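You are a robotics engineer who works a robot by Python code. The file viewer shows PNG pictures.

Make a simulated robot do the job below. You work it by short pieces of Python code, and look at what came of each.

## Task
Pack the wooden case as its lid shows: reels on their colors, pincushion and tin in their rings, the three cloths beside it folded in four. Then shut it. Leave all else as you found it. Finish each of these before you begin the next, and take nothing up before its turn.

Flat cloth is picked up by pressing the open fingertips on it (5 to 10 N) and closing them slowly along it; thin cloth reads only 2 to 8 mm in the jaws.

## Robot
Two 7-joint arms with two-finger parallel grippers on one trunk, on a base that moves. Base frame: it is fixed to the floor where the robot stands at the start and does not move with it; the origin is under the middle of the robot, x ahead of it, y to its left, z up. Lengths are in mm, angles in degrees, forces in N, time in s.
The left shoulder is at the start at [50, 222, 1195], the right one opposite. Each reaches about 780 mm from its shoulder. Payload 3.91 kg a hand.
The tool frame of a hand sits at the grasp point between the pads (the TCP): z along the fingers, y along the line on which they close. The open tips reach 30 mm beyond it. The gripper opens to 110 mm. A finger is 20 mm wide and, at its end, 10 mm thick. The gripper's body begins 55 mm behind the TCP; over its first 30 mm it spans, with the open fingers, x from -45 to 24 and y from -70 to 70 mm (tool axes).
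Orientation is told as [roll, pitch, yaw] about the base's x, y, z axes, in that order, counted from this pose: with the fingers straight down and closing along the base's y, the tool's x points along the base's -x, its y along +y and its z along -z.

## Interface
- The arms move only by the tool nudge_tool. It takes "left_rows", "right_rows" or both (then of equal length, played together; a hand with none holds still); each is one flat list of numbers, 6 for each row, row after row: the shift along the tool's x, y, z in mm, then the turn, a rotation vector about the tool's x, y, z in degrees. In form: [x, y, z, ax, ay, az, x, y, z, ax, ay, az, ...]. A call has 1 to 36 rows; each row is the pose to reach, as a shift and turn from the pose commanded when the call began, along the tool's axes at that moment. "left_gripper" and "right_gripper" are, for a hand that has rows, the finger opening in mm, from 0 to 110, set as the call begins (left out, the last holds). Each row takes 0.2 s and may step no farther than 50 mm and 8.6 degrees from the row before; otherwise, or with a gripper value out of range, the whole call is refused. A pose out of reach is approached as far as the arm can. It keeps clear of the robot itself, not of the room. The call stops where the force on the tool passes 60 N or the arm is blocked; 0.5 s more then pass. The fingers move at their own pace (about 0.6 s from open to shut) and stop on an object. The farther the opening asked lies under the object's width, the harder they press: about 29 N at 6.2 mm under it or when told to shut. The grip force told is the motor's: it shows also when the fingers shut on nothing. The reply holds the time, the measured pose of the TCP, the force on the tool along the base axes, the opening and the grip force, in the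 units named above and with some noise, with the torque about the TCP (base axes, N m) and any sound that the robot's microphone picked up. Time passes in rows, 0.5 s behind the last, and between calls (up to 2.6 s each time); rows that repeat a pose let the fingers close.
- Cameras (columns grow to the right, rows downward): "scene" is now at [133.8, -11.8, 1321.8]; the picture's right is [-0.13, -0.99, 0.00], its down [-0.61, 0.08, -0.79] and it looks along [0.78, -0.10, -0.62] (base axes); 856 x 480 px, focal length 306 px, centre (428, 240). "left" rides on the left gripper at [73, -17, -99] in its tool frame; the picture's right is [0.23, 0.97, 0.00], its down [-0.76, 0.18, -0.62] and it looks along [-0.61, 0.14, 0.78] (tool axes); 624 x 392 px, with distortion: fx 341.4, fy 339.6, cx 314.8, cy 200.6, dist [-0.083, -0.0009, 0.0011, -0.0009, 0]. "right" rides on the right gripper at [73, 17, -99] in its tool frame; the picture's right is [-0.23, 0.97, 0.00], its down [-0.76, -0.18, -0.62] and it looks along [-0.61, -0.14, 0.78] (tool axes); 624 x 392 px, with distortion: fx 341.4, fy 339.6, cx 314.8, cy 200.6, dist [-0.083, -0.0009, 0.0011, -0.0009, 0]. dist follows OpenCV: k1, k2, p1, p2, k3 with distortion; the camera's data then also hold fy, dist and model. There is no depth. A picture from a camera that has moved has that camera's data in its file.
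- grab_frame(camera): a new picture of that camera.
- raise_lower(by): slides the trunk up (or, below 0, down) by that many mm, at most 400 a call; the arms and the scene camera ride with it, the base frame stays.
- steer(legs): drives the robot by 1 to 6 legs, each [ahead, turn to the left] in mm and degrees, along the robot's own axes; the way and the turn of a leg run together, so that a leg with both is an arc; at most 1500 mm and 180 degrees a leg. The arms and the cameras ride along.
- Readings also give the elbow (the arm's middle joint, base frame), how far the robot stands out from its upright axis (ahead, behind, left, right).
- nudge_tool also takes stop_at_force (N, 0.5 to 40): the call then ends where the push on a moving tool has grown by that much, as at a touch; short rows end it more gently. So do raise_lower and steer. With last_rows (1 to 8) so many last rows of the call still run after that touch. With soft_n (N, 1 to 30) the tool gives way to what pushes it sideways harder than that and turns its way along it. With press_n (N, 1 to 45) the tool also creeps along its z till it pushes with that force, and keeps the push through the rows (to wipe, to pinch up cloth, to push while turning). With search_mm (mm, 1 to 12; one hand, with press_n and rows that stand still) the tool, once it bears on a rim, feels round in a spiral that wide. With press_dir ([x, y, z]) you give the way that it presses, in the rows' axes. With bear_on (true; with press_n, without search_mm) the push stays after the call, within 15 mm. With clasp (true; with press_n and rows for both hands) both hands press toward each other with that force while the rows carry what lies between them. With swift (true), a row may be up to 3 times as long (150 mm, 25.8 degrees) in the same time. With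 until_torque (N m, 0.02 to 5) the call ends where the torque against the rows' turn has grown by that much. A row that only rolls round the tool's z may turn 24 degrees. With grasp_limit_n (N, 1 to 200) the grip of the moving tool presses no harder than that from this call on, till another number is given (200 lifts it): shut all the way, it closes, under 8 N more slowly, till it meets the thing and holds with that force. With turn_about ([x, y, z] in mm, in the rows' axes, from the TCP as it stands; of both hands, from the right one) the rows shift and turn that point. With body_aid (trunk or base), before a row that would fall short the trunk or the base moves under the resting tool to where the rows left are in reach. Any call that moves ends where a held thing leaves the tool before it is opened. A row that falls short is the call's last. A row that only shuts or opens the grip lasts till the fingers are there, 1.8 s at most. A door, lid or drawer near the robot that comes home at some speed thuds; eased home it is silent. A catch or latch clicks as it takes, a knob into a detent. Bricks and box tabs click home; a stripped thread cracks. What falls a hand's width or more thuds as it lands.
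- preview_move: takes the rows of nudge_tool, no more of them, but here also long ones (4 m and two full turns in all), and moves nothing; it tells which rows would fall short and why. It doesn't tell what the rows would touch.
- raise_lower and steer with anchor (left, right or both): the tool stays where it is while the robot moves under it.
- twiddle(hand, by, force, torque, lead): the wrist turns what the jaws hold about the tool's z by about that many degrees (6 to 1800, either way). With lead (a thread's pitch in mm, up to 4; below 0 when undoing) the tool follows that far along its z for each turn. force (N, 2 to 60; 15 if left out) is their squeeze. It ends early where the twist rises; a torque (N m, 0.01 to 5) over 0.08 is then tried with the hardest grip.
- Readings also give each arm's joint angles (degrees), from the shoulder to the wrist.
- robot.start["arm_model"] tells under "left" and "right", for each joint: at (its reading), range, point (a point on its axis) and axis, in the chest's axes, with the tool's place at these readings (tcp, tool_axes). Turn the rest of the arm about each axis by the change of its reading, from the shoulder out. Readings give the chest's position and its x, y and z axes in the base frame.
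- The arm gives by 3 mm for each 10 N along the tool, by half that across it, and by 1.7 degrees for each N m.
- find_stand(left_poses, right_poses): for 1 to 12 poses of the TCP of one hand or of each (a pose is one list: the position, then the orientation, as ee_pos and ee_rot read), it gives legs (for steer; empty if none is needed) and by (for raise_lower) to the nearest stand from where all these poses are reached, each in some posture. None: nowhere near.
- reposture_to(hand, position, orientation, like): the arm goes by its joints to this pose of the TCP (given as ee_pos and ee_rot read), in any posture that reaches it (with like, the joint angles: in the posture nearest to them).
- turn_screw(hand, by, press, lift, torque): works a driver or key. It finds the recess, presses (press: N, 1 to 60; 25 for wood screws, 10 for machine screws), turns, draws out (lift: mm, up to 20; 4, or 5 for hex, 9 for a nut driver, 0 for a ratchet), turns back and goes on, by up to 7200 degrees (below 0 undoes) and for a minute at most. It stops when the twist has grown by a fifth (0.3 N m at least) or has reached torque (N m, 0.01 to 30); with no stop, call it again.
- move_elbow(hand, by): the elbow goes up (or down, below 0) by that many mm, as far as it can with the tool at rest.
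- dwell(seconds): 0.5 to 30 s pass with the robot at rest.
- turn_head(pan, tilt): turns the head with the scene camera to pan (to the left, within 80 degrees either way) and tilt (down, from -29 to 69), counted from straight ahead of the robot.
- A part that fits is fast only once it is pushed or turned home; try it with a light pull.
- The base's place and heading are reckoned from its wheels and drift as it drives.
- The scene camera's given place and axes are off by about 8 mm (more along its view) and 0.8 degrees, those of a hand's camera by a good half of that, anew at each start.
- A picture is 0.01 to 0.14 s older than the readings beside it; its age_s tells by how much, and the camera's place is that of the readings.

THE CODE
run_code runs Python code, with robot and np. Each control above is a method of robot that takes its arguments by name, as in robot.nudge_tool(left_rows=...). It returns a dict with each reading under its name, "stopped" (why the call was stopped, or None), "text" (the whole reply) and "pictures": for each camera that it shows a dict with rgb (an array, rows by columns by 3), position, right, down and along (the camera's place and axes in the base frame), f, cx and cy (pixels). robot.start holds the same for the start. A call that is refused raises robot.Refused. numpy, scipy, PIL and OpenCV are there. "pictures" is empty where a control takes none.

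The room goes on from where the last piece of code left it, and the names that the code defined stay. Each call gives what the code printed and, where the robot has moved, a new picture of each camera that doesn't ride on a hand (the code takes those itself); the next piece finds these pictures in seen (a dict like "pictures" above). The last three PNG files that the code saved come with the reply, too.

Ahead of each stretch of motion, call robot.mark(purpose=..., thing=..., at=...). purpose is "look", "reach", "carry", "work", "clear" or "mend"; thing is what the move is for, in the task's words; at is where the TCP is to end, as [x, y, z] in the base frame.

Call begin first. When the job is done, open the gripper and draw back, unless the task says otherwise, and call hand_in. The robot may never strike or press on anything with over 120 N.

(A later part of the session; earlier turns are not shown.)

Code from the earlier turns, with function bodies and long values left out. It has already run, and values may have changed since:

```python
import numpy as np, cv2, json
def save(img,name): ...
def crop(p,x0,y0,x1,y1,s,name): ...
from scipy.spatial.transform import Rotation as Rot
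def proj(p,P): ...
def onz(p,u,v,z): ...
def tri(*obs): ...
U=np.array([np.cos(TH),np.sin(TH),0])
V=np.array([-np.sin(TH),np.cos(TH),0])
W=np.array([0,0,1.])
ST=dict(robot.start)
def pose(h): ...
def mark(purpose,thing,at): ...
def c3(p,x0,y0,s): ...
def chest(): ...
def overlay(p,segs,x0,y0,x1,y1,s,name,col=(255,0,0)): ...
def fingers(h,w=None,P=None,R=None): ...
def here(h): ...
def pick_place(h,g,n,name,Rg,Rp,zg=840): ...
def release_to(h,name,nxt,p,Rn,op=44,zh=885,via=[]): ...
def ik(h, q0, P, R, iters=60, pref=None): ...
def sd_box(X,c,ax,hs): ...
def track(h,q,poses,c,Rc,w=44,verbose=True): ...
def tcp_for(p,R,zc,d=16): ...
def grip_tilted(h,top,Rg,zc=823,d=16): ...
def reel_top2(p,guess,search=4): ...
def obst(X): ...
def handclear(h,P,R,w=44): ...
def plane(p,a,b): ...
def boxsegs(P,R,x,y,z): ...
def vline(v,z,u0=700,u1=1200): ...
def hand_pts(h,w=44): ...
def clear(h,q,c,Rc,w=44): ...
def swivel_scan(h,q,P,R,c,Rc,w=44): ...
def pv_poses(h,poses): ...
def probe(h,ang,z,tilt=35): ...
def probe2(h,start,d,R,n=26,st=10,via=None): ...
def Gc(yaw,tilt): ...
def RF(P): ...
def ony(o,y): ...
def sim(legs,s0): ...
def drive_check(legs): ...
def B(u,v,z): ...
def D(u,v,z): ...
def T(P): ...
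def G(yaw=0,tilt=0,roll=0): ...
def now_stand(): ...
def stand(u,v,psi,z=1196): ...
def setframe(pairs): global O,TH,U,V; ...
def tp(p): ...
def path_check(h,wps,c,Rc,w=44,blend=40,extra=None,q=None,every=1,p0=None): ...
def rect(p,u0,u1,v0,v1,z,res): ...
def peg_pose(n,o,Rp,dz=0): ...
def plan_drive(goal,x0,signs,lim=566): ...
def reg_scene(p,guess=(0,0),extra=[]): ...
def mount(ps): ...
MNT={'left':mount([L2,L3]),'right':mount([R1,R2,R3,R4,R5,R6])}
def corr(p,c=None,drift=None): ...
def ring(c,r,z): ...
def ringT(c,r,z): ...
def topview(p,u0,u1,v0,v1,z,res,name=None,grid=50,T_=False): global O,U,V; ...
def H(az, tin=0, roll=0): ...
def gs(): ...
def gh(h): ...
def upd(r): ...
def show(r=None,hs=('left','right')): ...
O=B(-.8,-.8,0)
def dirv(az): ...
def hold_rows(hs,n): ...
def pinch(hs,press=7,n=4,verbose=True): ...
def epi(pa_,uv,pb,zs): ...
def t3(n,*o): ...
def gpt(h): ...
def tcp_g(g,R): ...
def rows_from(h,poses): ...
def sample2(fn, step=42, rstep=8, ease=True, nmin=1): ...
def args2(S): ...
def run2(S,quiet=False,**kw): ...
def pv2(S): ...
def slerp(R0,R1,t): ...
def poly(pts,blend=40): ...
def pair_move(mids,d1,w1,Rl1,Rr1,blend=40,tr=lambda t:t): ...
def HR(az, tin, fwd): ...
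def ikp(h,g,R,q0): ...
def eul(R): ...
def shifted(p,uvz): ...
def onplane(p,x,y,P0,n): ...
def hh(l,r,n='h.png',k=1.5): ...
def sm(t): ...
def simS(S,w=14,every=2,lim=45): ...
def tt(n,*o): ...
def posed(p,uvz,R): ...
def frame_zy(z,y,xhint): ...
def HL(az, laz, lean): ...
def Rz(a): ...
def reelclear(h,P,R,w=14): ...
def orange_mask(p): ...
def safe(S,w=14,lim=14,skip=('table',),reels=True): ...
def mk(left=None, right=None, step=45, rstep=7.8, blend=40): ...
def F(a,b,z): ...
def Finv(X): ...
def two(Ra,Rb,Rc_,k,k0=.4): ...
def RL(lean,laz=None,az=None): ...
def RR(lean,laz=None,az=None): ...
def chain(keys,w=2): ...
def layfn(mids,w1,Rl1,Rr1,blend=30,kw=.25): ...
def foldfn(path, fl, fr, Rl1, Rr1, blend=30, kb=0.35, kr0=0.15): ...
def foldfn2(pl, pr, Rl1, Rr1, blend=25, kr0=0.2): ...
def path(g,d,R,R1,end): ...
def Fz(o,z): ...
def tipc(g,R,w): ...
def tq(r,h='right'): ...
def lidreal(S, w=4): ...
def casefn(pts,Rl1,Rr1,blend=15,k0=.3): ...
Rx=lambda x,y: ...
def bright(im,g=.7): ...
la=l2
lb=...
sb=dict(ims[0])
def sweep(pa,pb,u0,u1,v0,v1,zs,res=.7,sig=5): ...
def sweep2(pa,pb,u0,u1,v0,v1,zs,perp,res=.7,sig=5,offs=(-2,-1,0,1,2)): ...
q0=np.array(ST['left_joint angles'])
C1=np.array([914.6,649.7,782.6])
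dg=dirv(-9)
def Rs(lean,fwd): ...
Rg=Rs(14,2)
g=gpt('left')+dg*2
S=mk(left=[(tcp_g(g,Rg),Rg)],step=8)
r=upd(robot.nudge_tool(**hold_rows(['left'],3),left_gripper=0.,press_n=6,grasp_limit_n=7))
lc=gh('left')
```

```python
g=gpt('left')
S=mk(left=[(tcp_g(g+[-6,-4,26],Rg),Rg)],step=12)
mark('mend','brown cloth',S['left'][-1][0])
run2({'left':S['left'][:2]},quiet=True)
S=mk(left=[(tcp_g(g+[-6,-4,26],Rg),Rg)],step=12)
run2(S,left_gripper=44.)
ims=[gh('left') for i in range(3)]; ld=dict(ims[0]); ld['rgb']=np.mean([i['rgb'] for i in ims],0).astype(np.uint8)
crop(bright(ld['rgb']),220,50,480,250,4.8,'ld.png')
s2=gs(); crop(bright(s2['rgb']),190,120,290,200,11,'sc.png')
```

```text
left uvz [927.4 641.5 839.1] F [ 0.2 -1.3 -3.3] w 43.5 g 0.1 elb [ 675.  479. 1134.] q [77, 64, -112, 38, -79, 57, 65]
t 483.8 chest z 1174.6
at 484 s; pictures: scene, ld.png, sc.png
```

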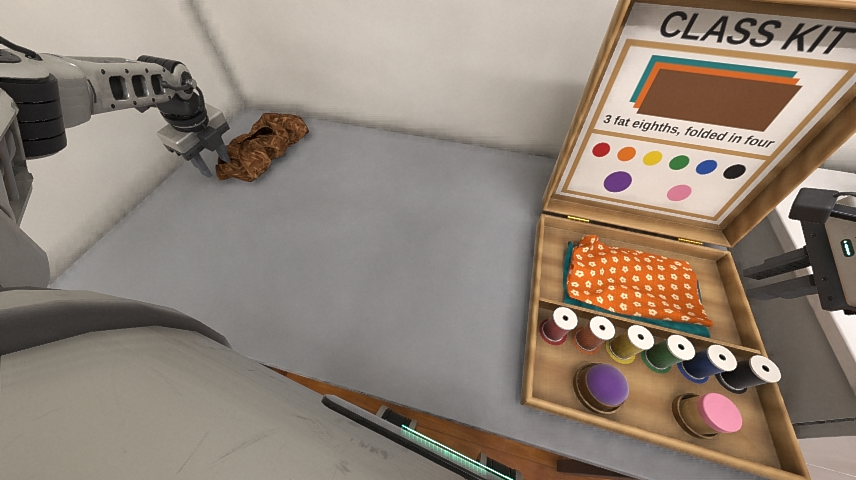

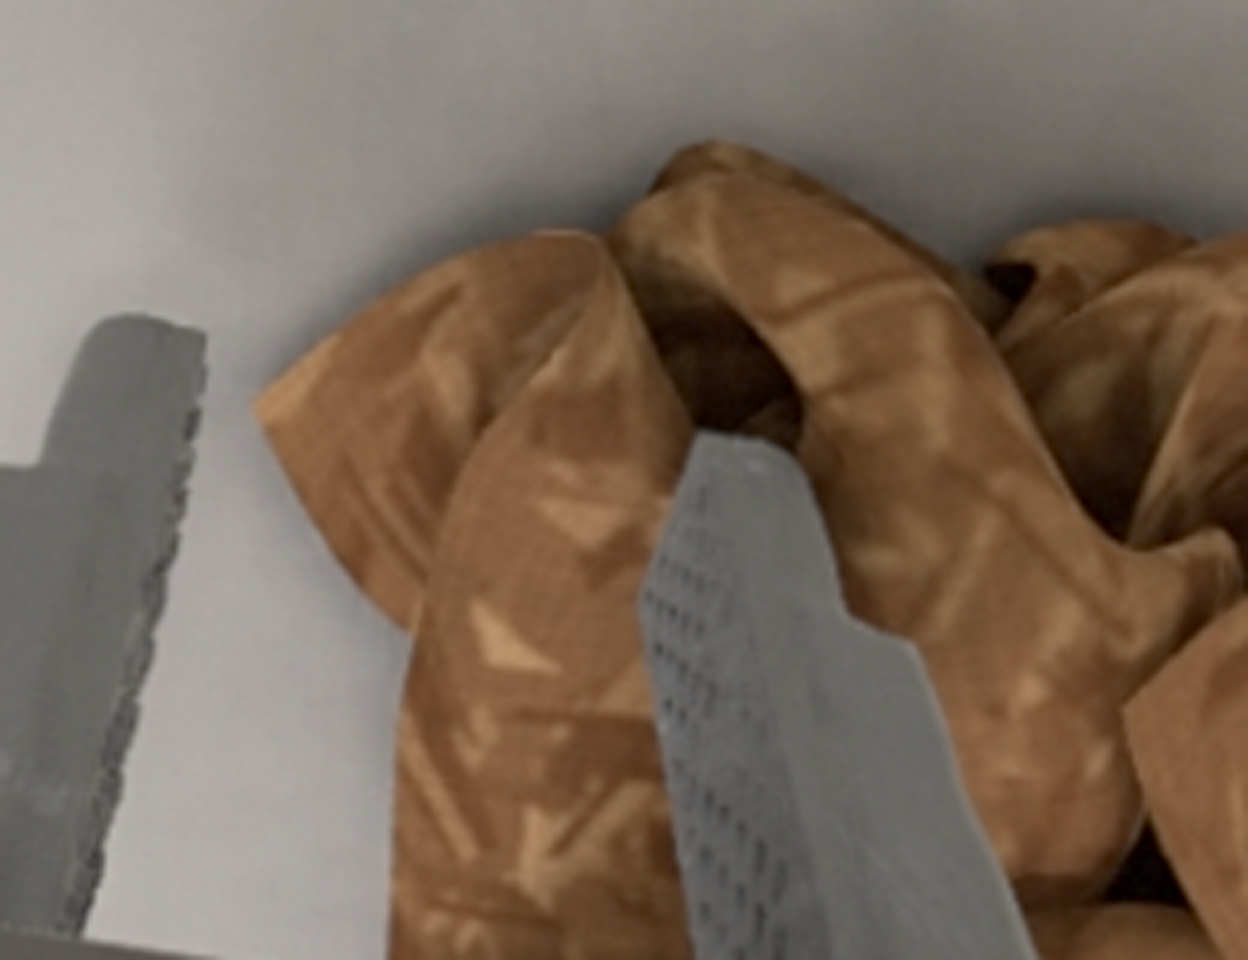

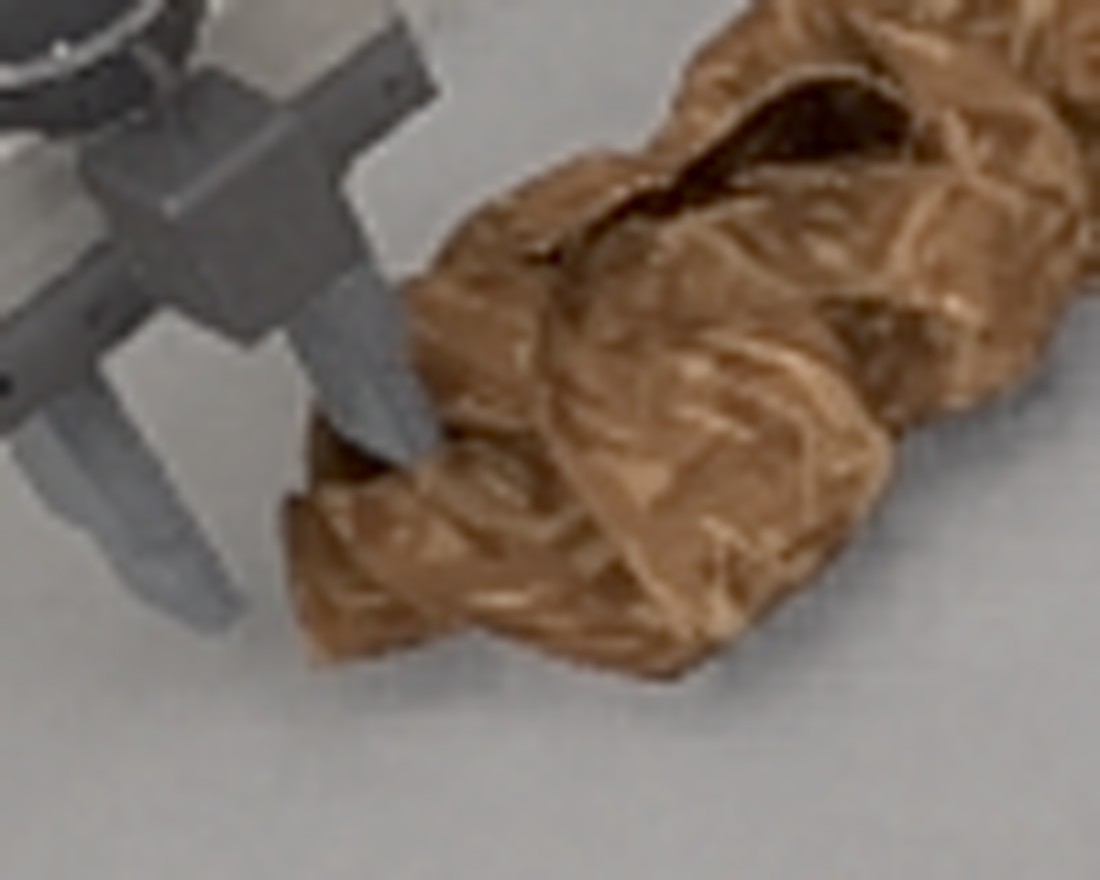

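```python
LD=c3(ld,220,50,4.8)
C1=T(onz(*LD(252,405),783)); eL=T(onz(*LD(430,272),793)); eS=T(onz(*LD(370,590),789)); pl=T(onz(*LD(455,490),795))
print(C1,eL,eS,pl,[round(float(np.degrees(np.arctan2(*(x-C1)[1::-1])))) for x in(eL,eS,pl)],[round(float(np.linalg.norm((x-C1)[:2]))) for x in(eL,eS,pl)])
c,Rc=chest(); q0=np.array(ST['left_joint angles'])
for az,lean in[(-15,50),(-8,50),(-15,42),(0,50)]:
    R=H(az,lean); dg=dirv(az); tipE=C1+dg*15; tipE[2]=780
    P=B(*tipE)-R@np.array([-10,0,30.]); q,e=ik('left',q0,Rc.T@(P-c),Rc.T@R,200); cl,el=clear('left',q,c,Rc,44)
    print(az,lean,T(P).round(),q.round().astype(int).tolist(),round(e,2),el.round(),{k:v for k,v in cl.items() if min(v)<60})
```

```text
[910.6 650.3 783. ] [927.6 666.5 793. ] [923.4 632.2 789. ] [931.1 645.4 795. ] [44, -55, -13] [23, 22, 21]
-15 50 [909. 651. 807.] [29, 69, -62, 29, -8, 47, -98] 0.0 [ 599.  503. 1072.] {'lwall': (52, 58), 'table': (1, 114)}
-8 50 [909. 651. 807.] [58, 74, -120, 42, -144, -37, 68] 0.0 [ 611.  511. 1115.] {'table': (1, 114)}
-15 42 [913. 650. 809.] [43, 71, -83, 32, -11, 45, -90] 0.0 [ 612.  505. 1093.] {'lwall': (55, 64), 'table': (1, 135)}
0 50 [909. 650. 807.] [70, 76, -134, 51, -130, -28, 61] 0.0 [ 610.  515. 1133.] {'table': (1, 113)}
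at 484 s; pictures: none, as the robot has not moved
```

```python
az=-5; Rg=H(az,48); dg=dirv(az)
def tipP(p): return B(*p)-Rg@np.array([-10,0,30.])
pre=C1-dg*12; pre[2]=812
S=mk(left=[(tipP(pre+[0,0,10]),slerp(pose('left')[1],Rg,.6)),(tipP(pre),Rg)],step=30,rstep=7.8)
fin=C1+dg*14; fin[2]=781
S2={'left':S['left']+[(tipP(fin),Rg)]}
simS(S2,44,every=3,lim=60)
if safe(S,44,18) and pv2(S2):
    mark('reach','brown cloth',tipP(fin))
    run2(S,left_gripper=42.)
    ims=[gh('left') for i in range(3)]; le=dict(ims[0]); le['rgb']=bright(np.mean([i['rgb'] for i in ims],0).astype(np.uint8))
    overlay(le,fingers('left')+[[B(*C1)]],200,40,460,260,4.5,'le.png',(0,0,255))
```

```text
left 0 [924, 642, 840] [78, 67, -112, 44, -82, 54, 65] 0.0 {}
left 3 [905, 647, 844] [81, 80, -114, 64, -93, 39, 56] 0.0 {}
left 6 [886, 652, 849] [79, 89, -115, 71, -88, 22, 30] 0.0 {}
left 9 [883, 653, 844] [77, 90, -120, 67, -20, 14, -55] 0.0 {}
left 12 [883, 653, 840] [70, 86, -121, 58, 19, 28, -103] 0.0 {}
left 13 [909, 650, 809] [63, 76, -123, 46, 32, 32, -108] 0.0 {}
clearance {('left', 'table'): (27, 0)}
14 rows: every row is in reach
left uvz [883.  652.5 839.6] F [ 1.6  2.4 -1.4] w 43.5 g 0.2 elb [ 565.  532. 1152.] q [64, 87, -115, 58, 17, 28, -102]
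t 487.1 chest z 1174.6
at 487 s; pictures: scene, le.png
```

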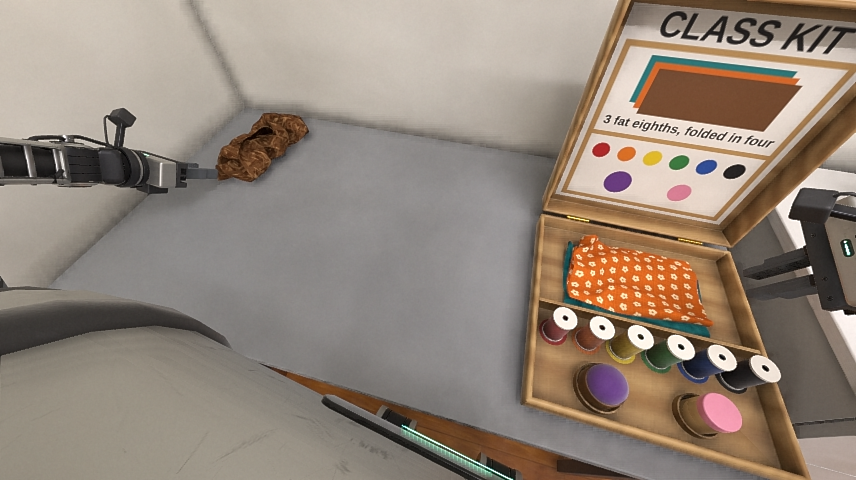

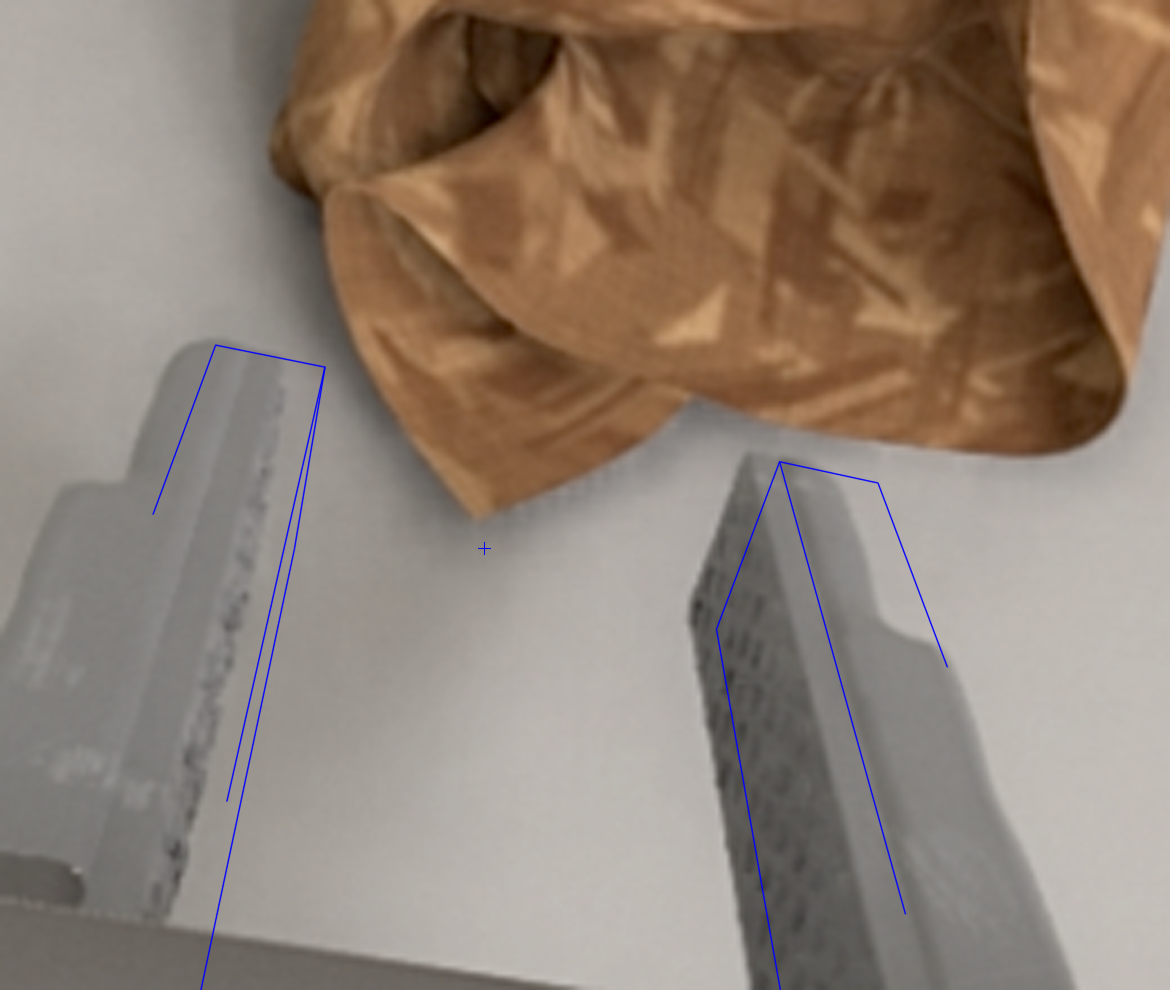

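```python
LE=c3(le,200,40,4.5)
C1=tt('C1',LD(252,405),LE(482,518)); tt('e2',LD(412,635),LE(692,401)); tt('e1',LD(590,235),LE(345,185)); tt('tri',LD(500,645),LE(700,322)); tt('mid',LD(440,370),LE(440,357))
print(T(onz(*LE(482,518),782)))
P,R=pose('left'); print('finger corners',R.T@(onplane(le,*LE(285,362)[1:],P+R[:,2]*30,R[:,2])@np.array([U,V,W])+O-P),R.T@(onplane(le,*LE(750,453)[1:],P+R[:,2]*30,R[:,2])@np.array([U,V,W])+O-P))
```

```text
C1 [911.  652.5 793.4] [0.4, 0.4]
e2 [927.9 628.9 794.3] [0.4, 0.4]
e1 [939.9 672.3 811.2] [1.1, 1.1]
tri [936.8 629.  796.8] [0.4, 0.4]
mid [928.6 658.3 797.1] [0.4, 0.4]
[914.6 650.7 782. ]
finger corners [  9.7 -25.3  30. ] [10.2 18.8 30. ]
at 487 s; pictures: none, as the robot has not moved
```

```python
print(MNT['left'])
def adj(p,dy=0.,rot=0.):
    P,R=p['tcp']; q=dict(p); q['position']=p['position']+R[:,1]*dy
    if rot:
        ax=np.cross(R@np.array([10,0,30.])+P-p['position'],R[:,1]); ax/=np.linalg.norm(ax); Rr_=Rot.from_rotvec(ax*np.radians(rot)).as_matrix()
        for k in('right','down','along'): q[k]=Rr_@p[k]
    return q
s3=gs(); crop(bright(np.mean([gs()['rgb'] for i in range(4)],0).astype(np.uint8)),200,150,260,195,18,'sc.png')
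for dy,rot in[(0,0),(3,0),(0,1.18)]:
    a,b,d_,e=[adj(p,dy,rot) for p in(la,lb,ld,le)]
    P0,r0=tri(c3(a,230,0,6)(103,760),c3(b,0,0,2)(581,226)); P1,r1_=tri(c3(d_,220,50,4.8)(252,405),c3(e,200,40,4.5)(482,518))
    P2,r2_=tri(c3(d_,220,50,4.8)(500,645),c3(e,200,40,4.5)(700,322))
    print(dy,rot,T(P0).round(1),r0,T(P1).round(1),r1_,T(P2).round(1),r2_,'scene shift',(proj(s3,P1)-proj(sb,P0)).round(1))
crop(bright(sb['rgb']),200,150,260,195,18,'sd.png')
```

```text
(array([  73.7,  -15.9, -101.1]), array([[ 0.2, -0.8, -0.6],
       [ 1. ,  0.2,  0.1],
       [-0. , -0.6,  0.8]]))
0 0 [914.6 649.7 782.6] [0.8, 0.8] [911.  652.5 793.4] [0.4, 0.4] [936.8 629.  796.8] [0.4, 0.4] scene shift [[-4.9 -2.6]]
3 0 [916.9 648.1 780.9] [0.3, 0.3] [913.9 648.6 782.1] [1.0, 1.0] [941.6 623.3 785.4] [0.9, 0.9] scene shift [[-1.4  0.5]]
0 1.18 [917.9 646.8 774. ] [0.9, 0.9] [914.6 647.6 779.3] [1.2, 1.2] [943.1 621.4 782. ] [1.2, 1.2] scene shift [[-2.6 -0.7]]
at 487 s; pictures: sc.png, sd.png
```

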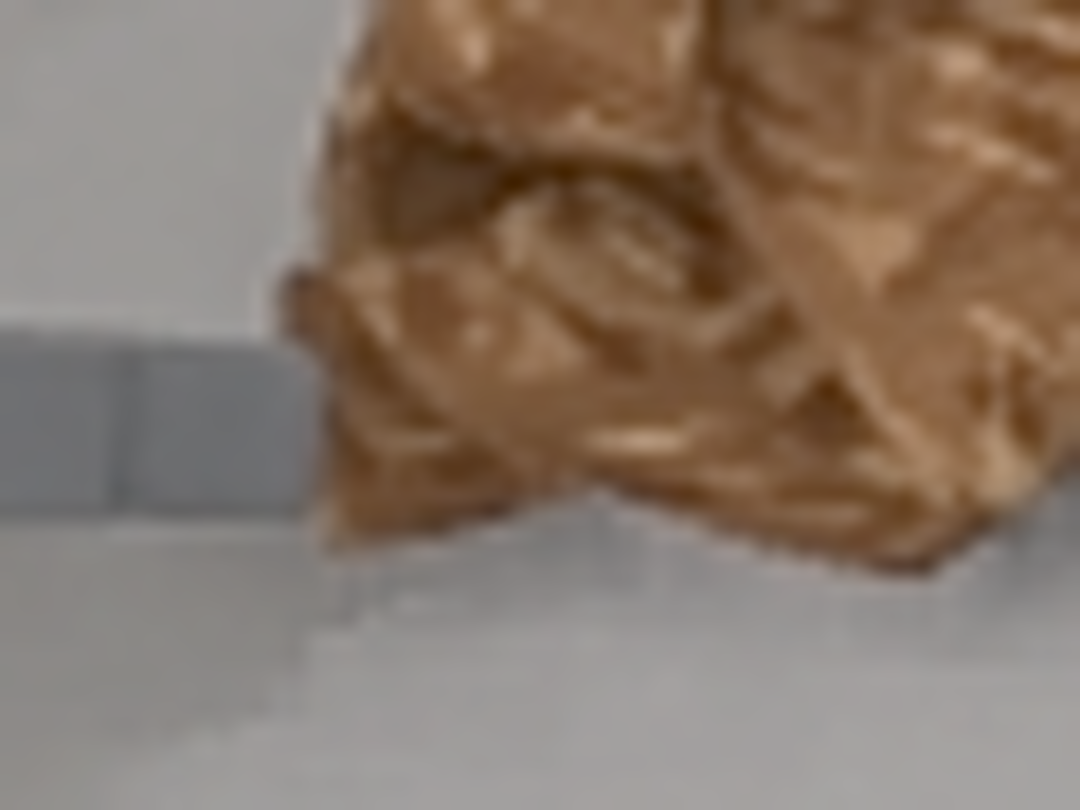

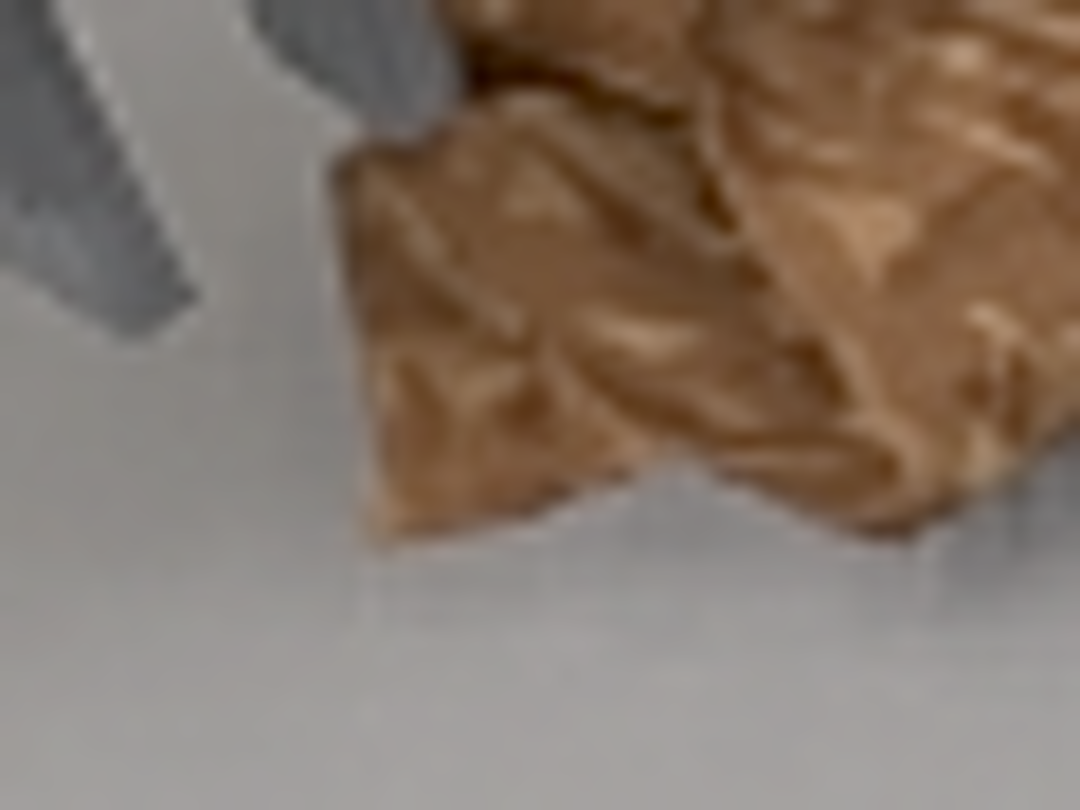

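```python
MNT['left']=(MNT['left'][0]+[0,2.8,0],MNT['left'][1]); MNT['right']=(MNT['right'][0]+[1.5,1.6,0],MNT['right'][1])
C1=np.array([914.,648.8,783.]); fin=C1+dg*14; fin[2]=782.5
S=mk(left=[(tipP(fin+[-5,0,8]),Rg),(tipP(fin),Rg)],step=12,blend=5)
if safe(S,44,18) and pv2(S):
    mark('reach','brown cloth',tipP(fin))
    run2(S)
    dn=[float(x) for x in pose('left')[1].T@np.array([0,0,-1.])]
    r=upd(robot.nudge_tool(**hold_rows(['left'],3),press_n=3,press_dir=dn)); show(r,['left'])
    P,R=pose('left'); print(T(P+R@np.array([-10,0,30.])))
    lc=gh('left'); crop(bright(lc['rgb']),220,70,440,250,5,'lc.png')
```

```text
clearance {('left', 'table'): (3, 4)}
5 rows: every row is in reach
left uvz [912.4 649.4 809.8] F [ 3.2  2.6 -0.8] w 40.6 g 0.0 elb [ 604.  516. 1121.] q [57, 76, -113, 46, 26, 31, -105]
t 488.7 chest z 1174.6
left uvz [912.5 648.7 807.5] F [3.3 2.1 2.4] w 40.6 g 0.2 elb [ 605.  515. 1119.] q [57, 76, -113, 46, 27, 31, -106]
t 489.4 chest z 1174.6
[928.2 647.3 780.1]
at 489 s; pictures: scene, lc.png
```

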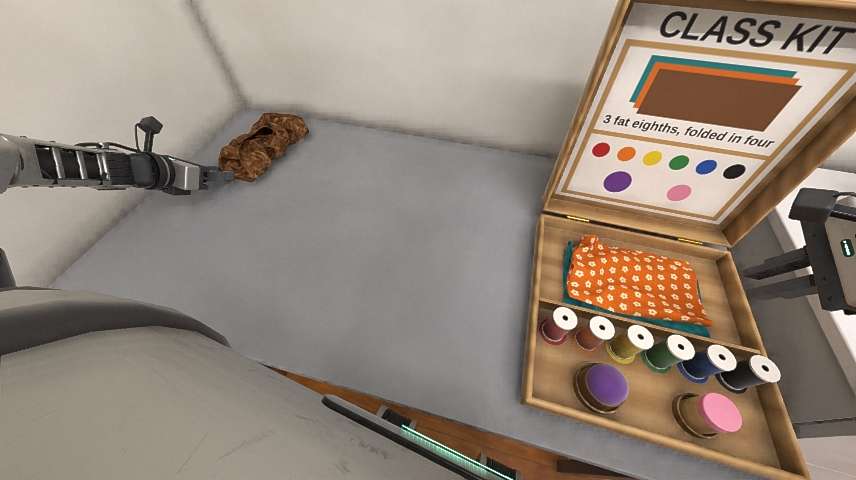

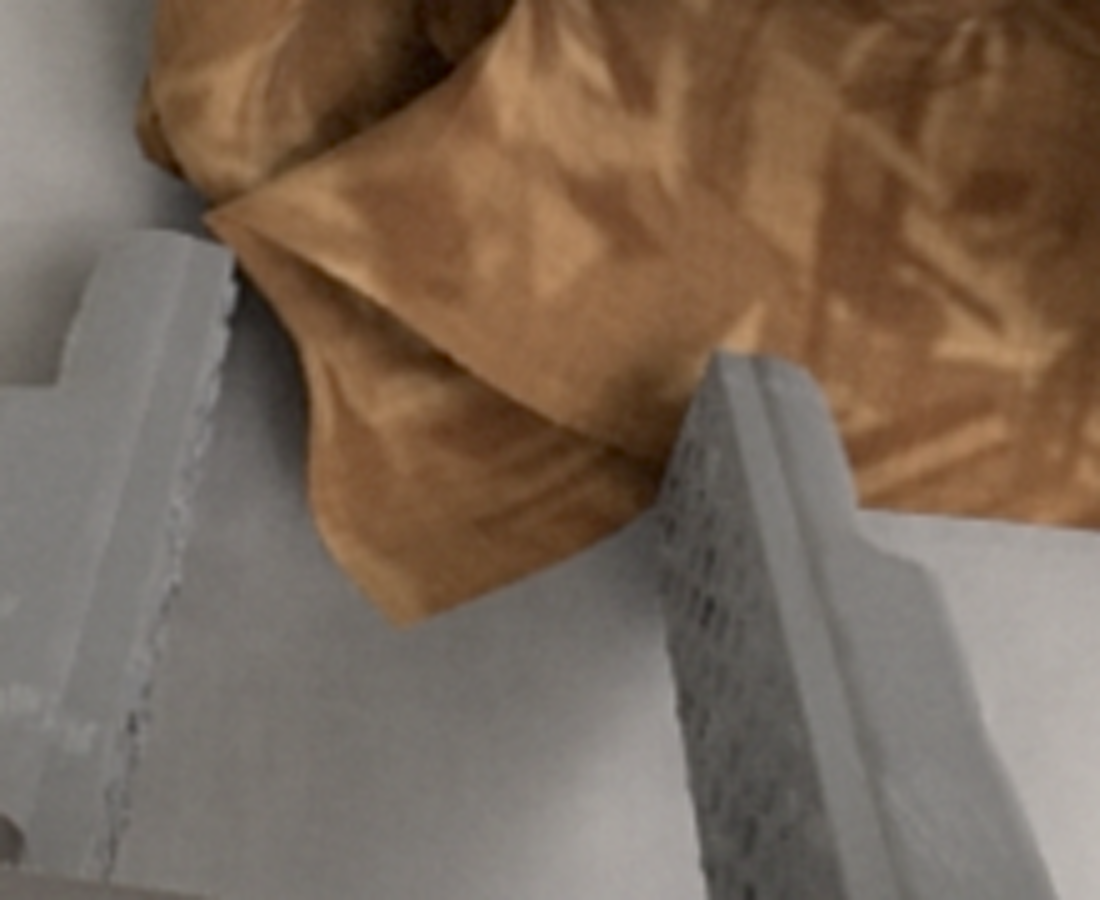

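```python
r=upd(robot.nudge_tool(**hold_rows(['left'],2),left_gripper=16.,press_n=3,press_dir=dn,grasp_limit_n=7)); show(r,['left'])
lc=gh('left'); crop(bright(lc['rgb']),220,70,440,250,5,'lc.png')
```

```text
left uvz [911.9 649.2 807.5] F [0.4 2.5 3.4] w 13.4 g 0.1 elb [ 605.  514. 1118.] q [56, 76, -113, 45, 26, 32, -105]
t 491.9 chest z 1174.6
at 492 s; pictures: scene, lc.png
```

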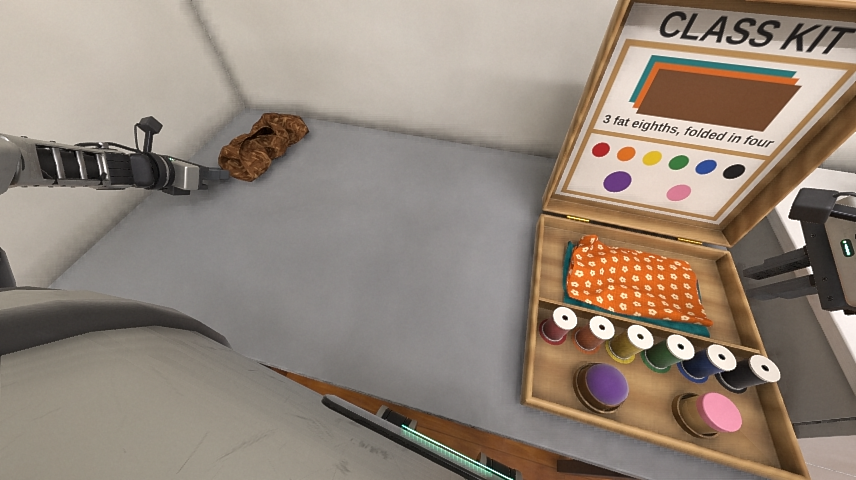

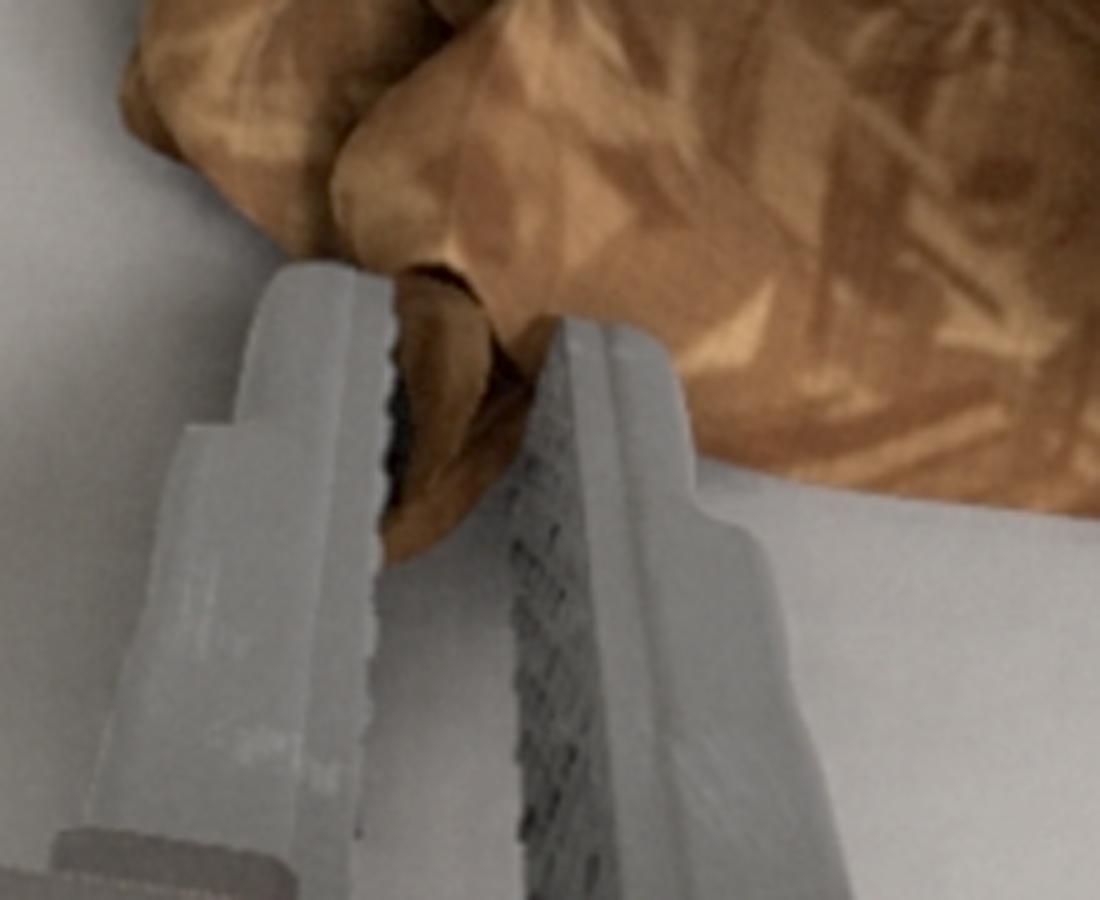

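```python
r=upd(robot.nudge_tool(**hold_rows(['left'],3),left_gripper=0.,grasp_limit_n=15)); show(r,['left'])
lc=gh('left'); crop(bright(lc['rgb']),220,70,440,250,5,'lc.png')
```

```text
left uvz [911.9 650.3 807.5] F [2.1 5.3 1. ] w 1.9 g 14.9 elb [ 605.  515. 1118.] q [56, 76, -112, 45, 27, 31, -106]
t 493.3 chest z 1174.6
at 493 s; pictures: scene, lc.png
```

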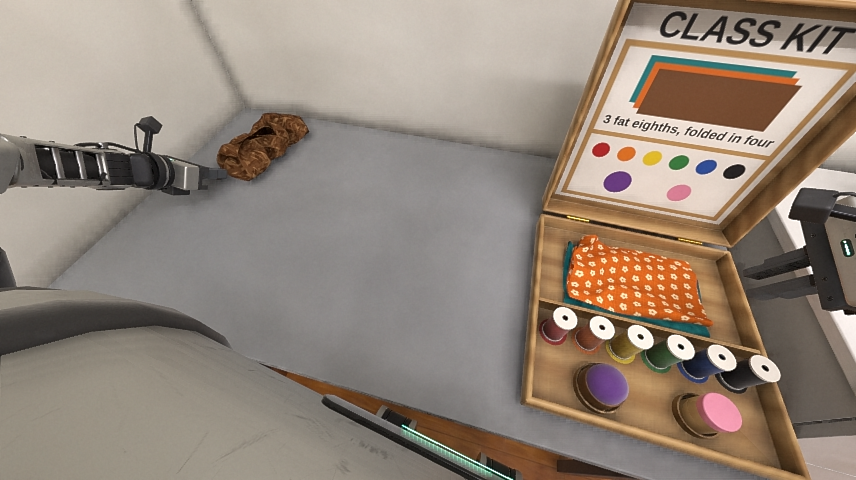

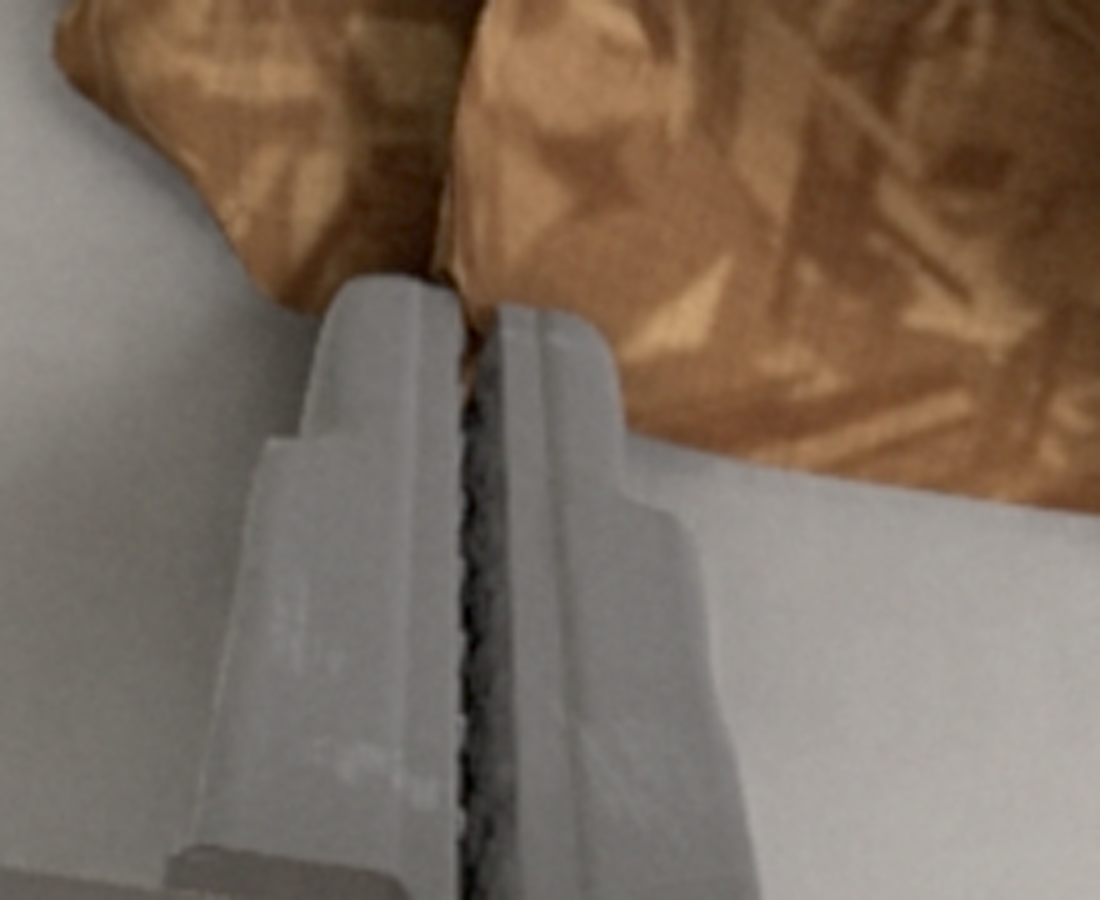

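```python
mark('carry','brown cloth',B(800,230,1290))
r=upd(robot.raise_lower(by=45)); show(r)
lc=gh('left'); crop(bright(lc['rgb']),200,30,460,250,4.5,'lc.png')
s2=gs(); crop(bright(s2['rgb']),180,130,300,220,9,'sc.png')
```

```text
left uvz [912.9 648.8 850.8] F [ 1.7  2.4 -1.6] w 1.9 g 15.1 elb [ 606.  514. 1162.] q [56, 76, -112, 45, 26, 31, -106]
right uvz [ 821.3 -329.2  990.7] F [ 1.5 -0.6 -1. ] w 17.9 g 0.1 elb [ 529. -483. 1197.] q [79, 69, -85, 109, -98, 74, -58]
t 494.5 chest z 1219.5
at 495 s; pictures: scene, lc.png, sc.png
```

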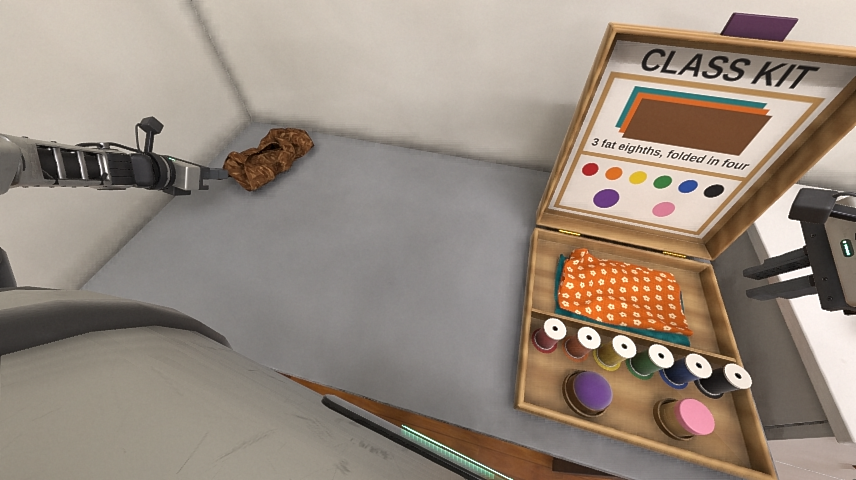

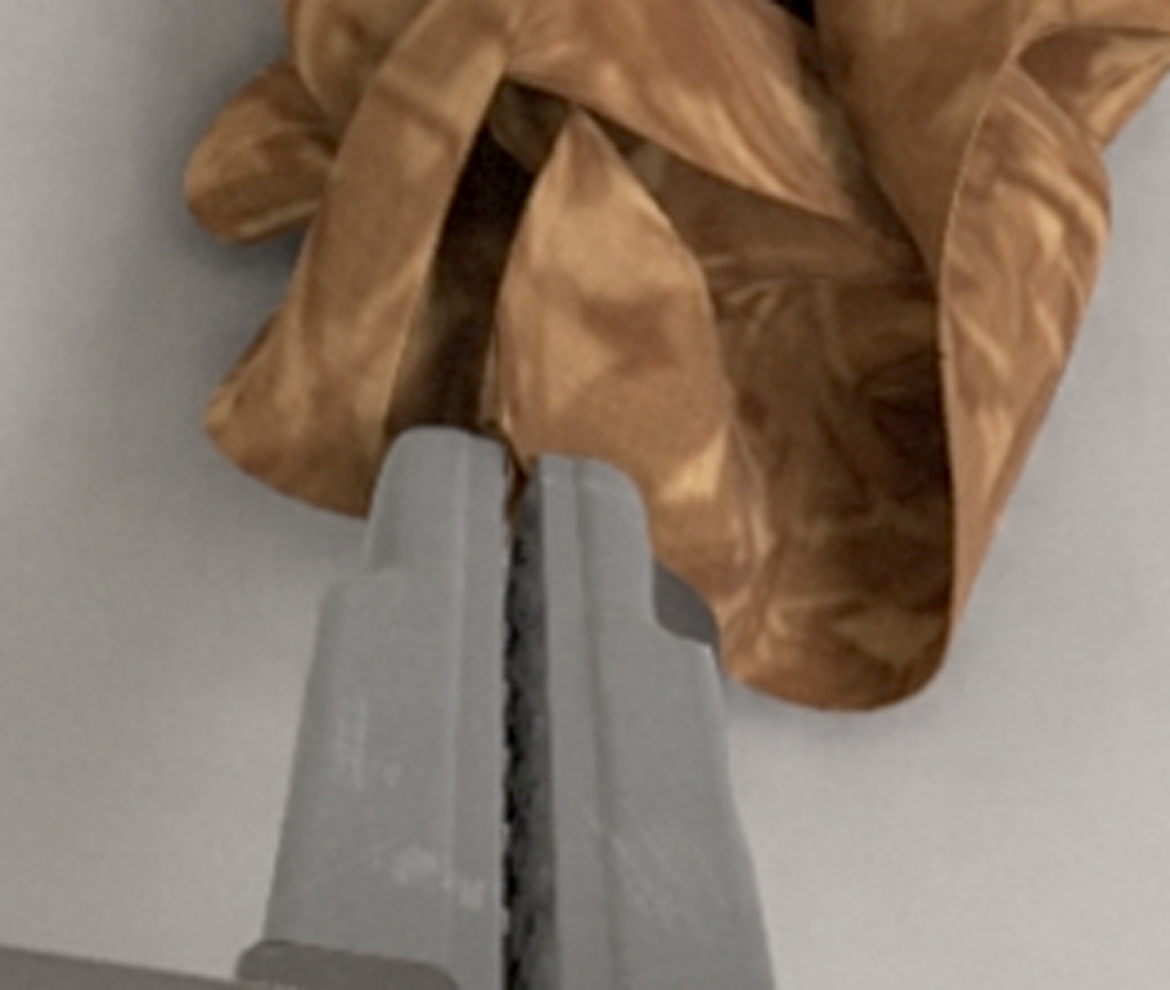

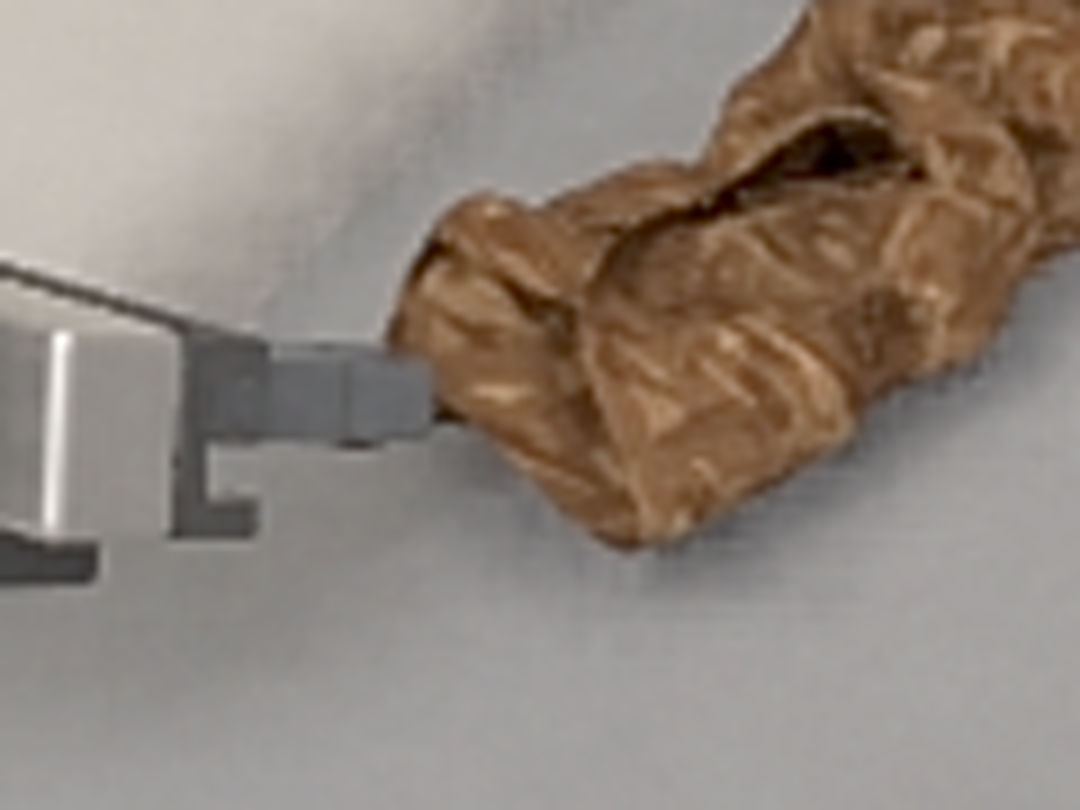

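```python
R1,R2,R3=H(18,32),H(62,2),HL(98,-82,24)
S=mk(left=[(tcp_g((915,620,930),R1),R1),(tcp_g((885,490,1150),R2),R2),(tcp_g((830,330,1290),slerp(R2,R3,.7)),slerp(R2,R3,.7)),(tcp_g((800,235,1300),R3),R3)],step=32,rstep=7,blend=70)
simS(S,2,every=3)
if safe(S,2,25) and pv2(S):
    mark('carry','brown cloth',S['left'][-1][0])
    run2(S)
```

```text
left 0 [912, 644, 864] [64, 80, -116, 53, 17, 24, -97] 0.0 {}
left 3 [906, 619, 935] [113, 92, -137, 78, -92, 33, 12] 0.0 {}
left 6 [899, 577, 1017] [121, 93, -124, 87, -103, 66, 37] 0.0 {}
left 9 [891, 530, 1100] [127, 85, -118, 87, -96, 91, 56] 0.0 {}
left 12 [879, 476, 1178] [132, 76, -113, 82, -83, 108, 76] 0.0 {}
left 15 [856, 409, 1242] [143, 71, -117, 85, -68, 112, 99] 0.01 {}
left 18 [831, 338, 1300] [150, 67, -116, 89, -53, 111, 122] 0.0 {}
left 21 [803, 255, 1317] [153, 64, -114, 99, -44, 100, 146] 0.0 {}
left 22 [799, 243, 1318] [153, 64, -114, 100, -43, 98, 149] 0.0 {}
clearance {}
23 rows: every row is in reach
left uvz [ 799.1  243.1 1318.2] F [0.6 3.  0.8] w 1.9 g 15.3 elb [ 619.  491. 1331.] q [143, 65, -101, 101, -46, 101, 152]
t 500.1 chest z 1220.2
at 500 s; pictures: scene
```

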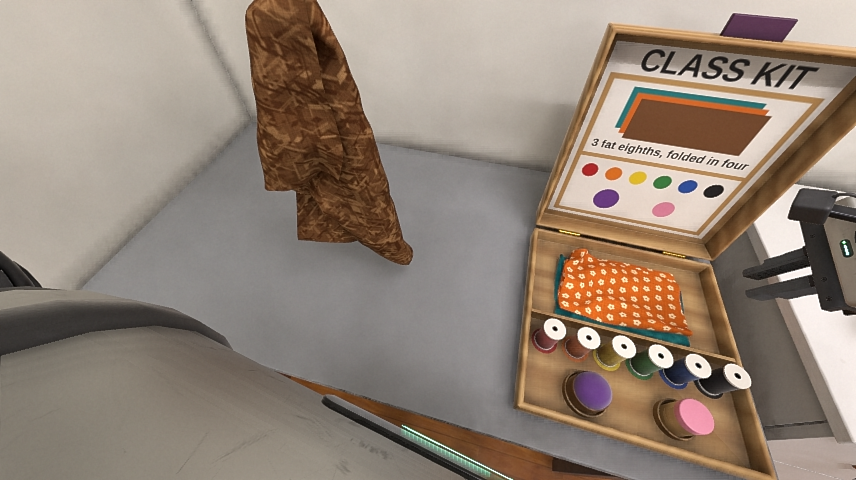

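```python
s2=gs(); l2=gh('left'); r2=gh('right')
crop(bright(s2['rgb']),200,0,460,290,3.6,'sc.png')
save(cv2.resize(bright(l2['rgb']),None,fx=2,fy=2,interpolation=cv2.INTER_CUBIC),'l.png')
```

```text
at 503 s; pictures: sc.png, l.png
```

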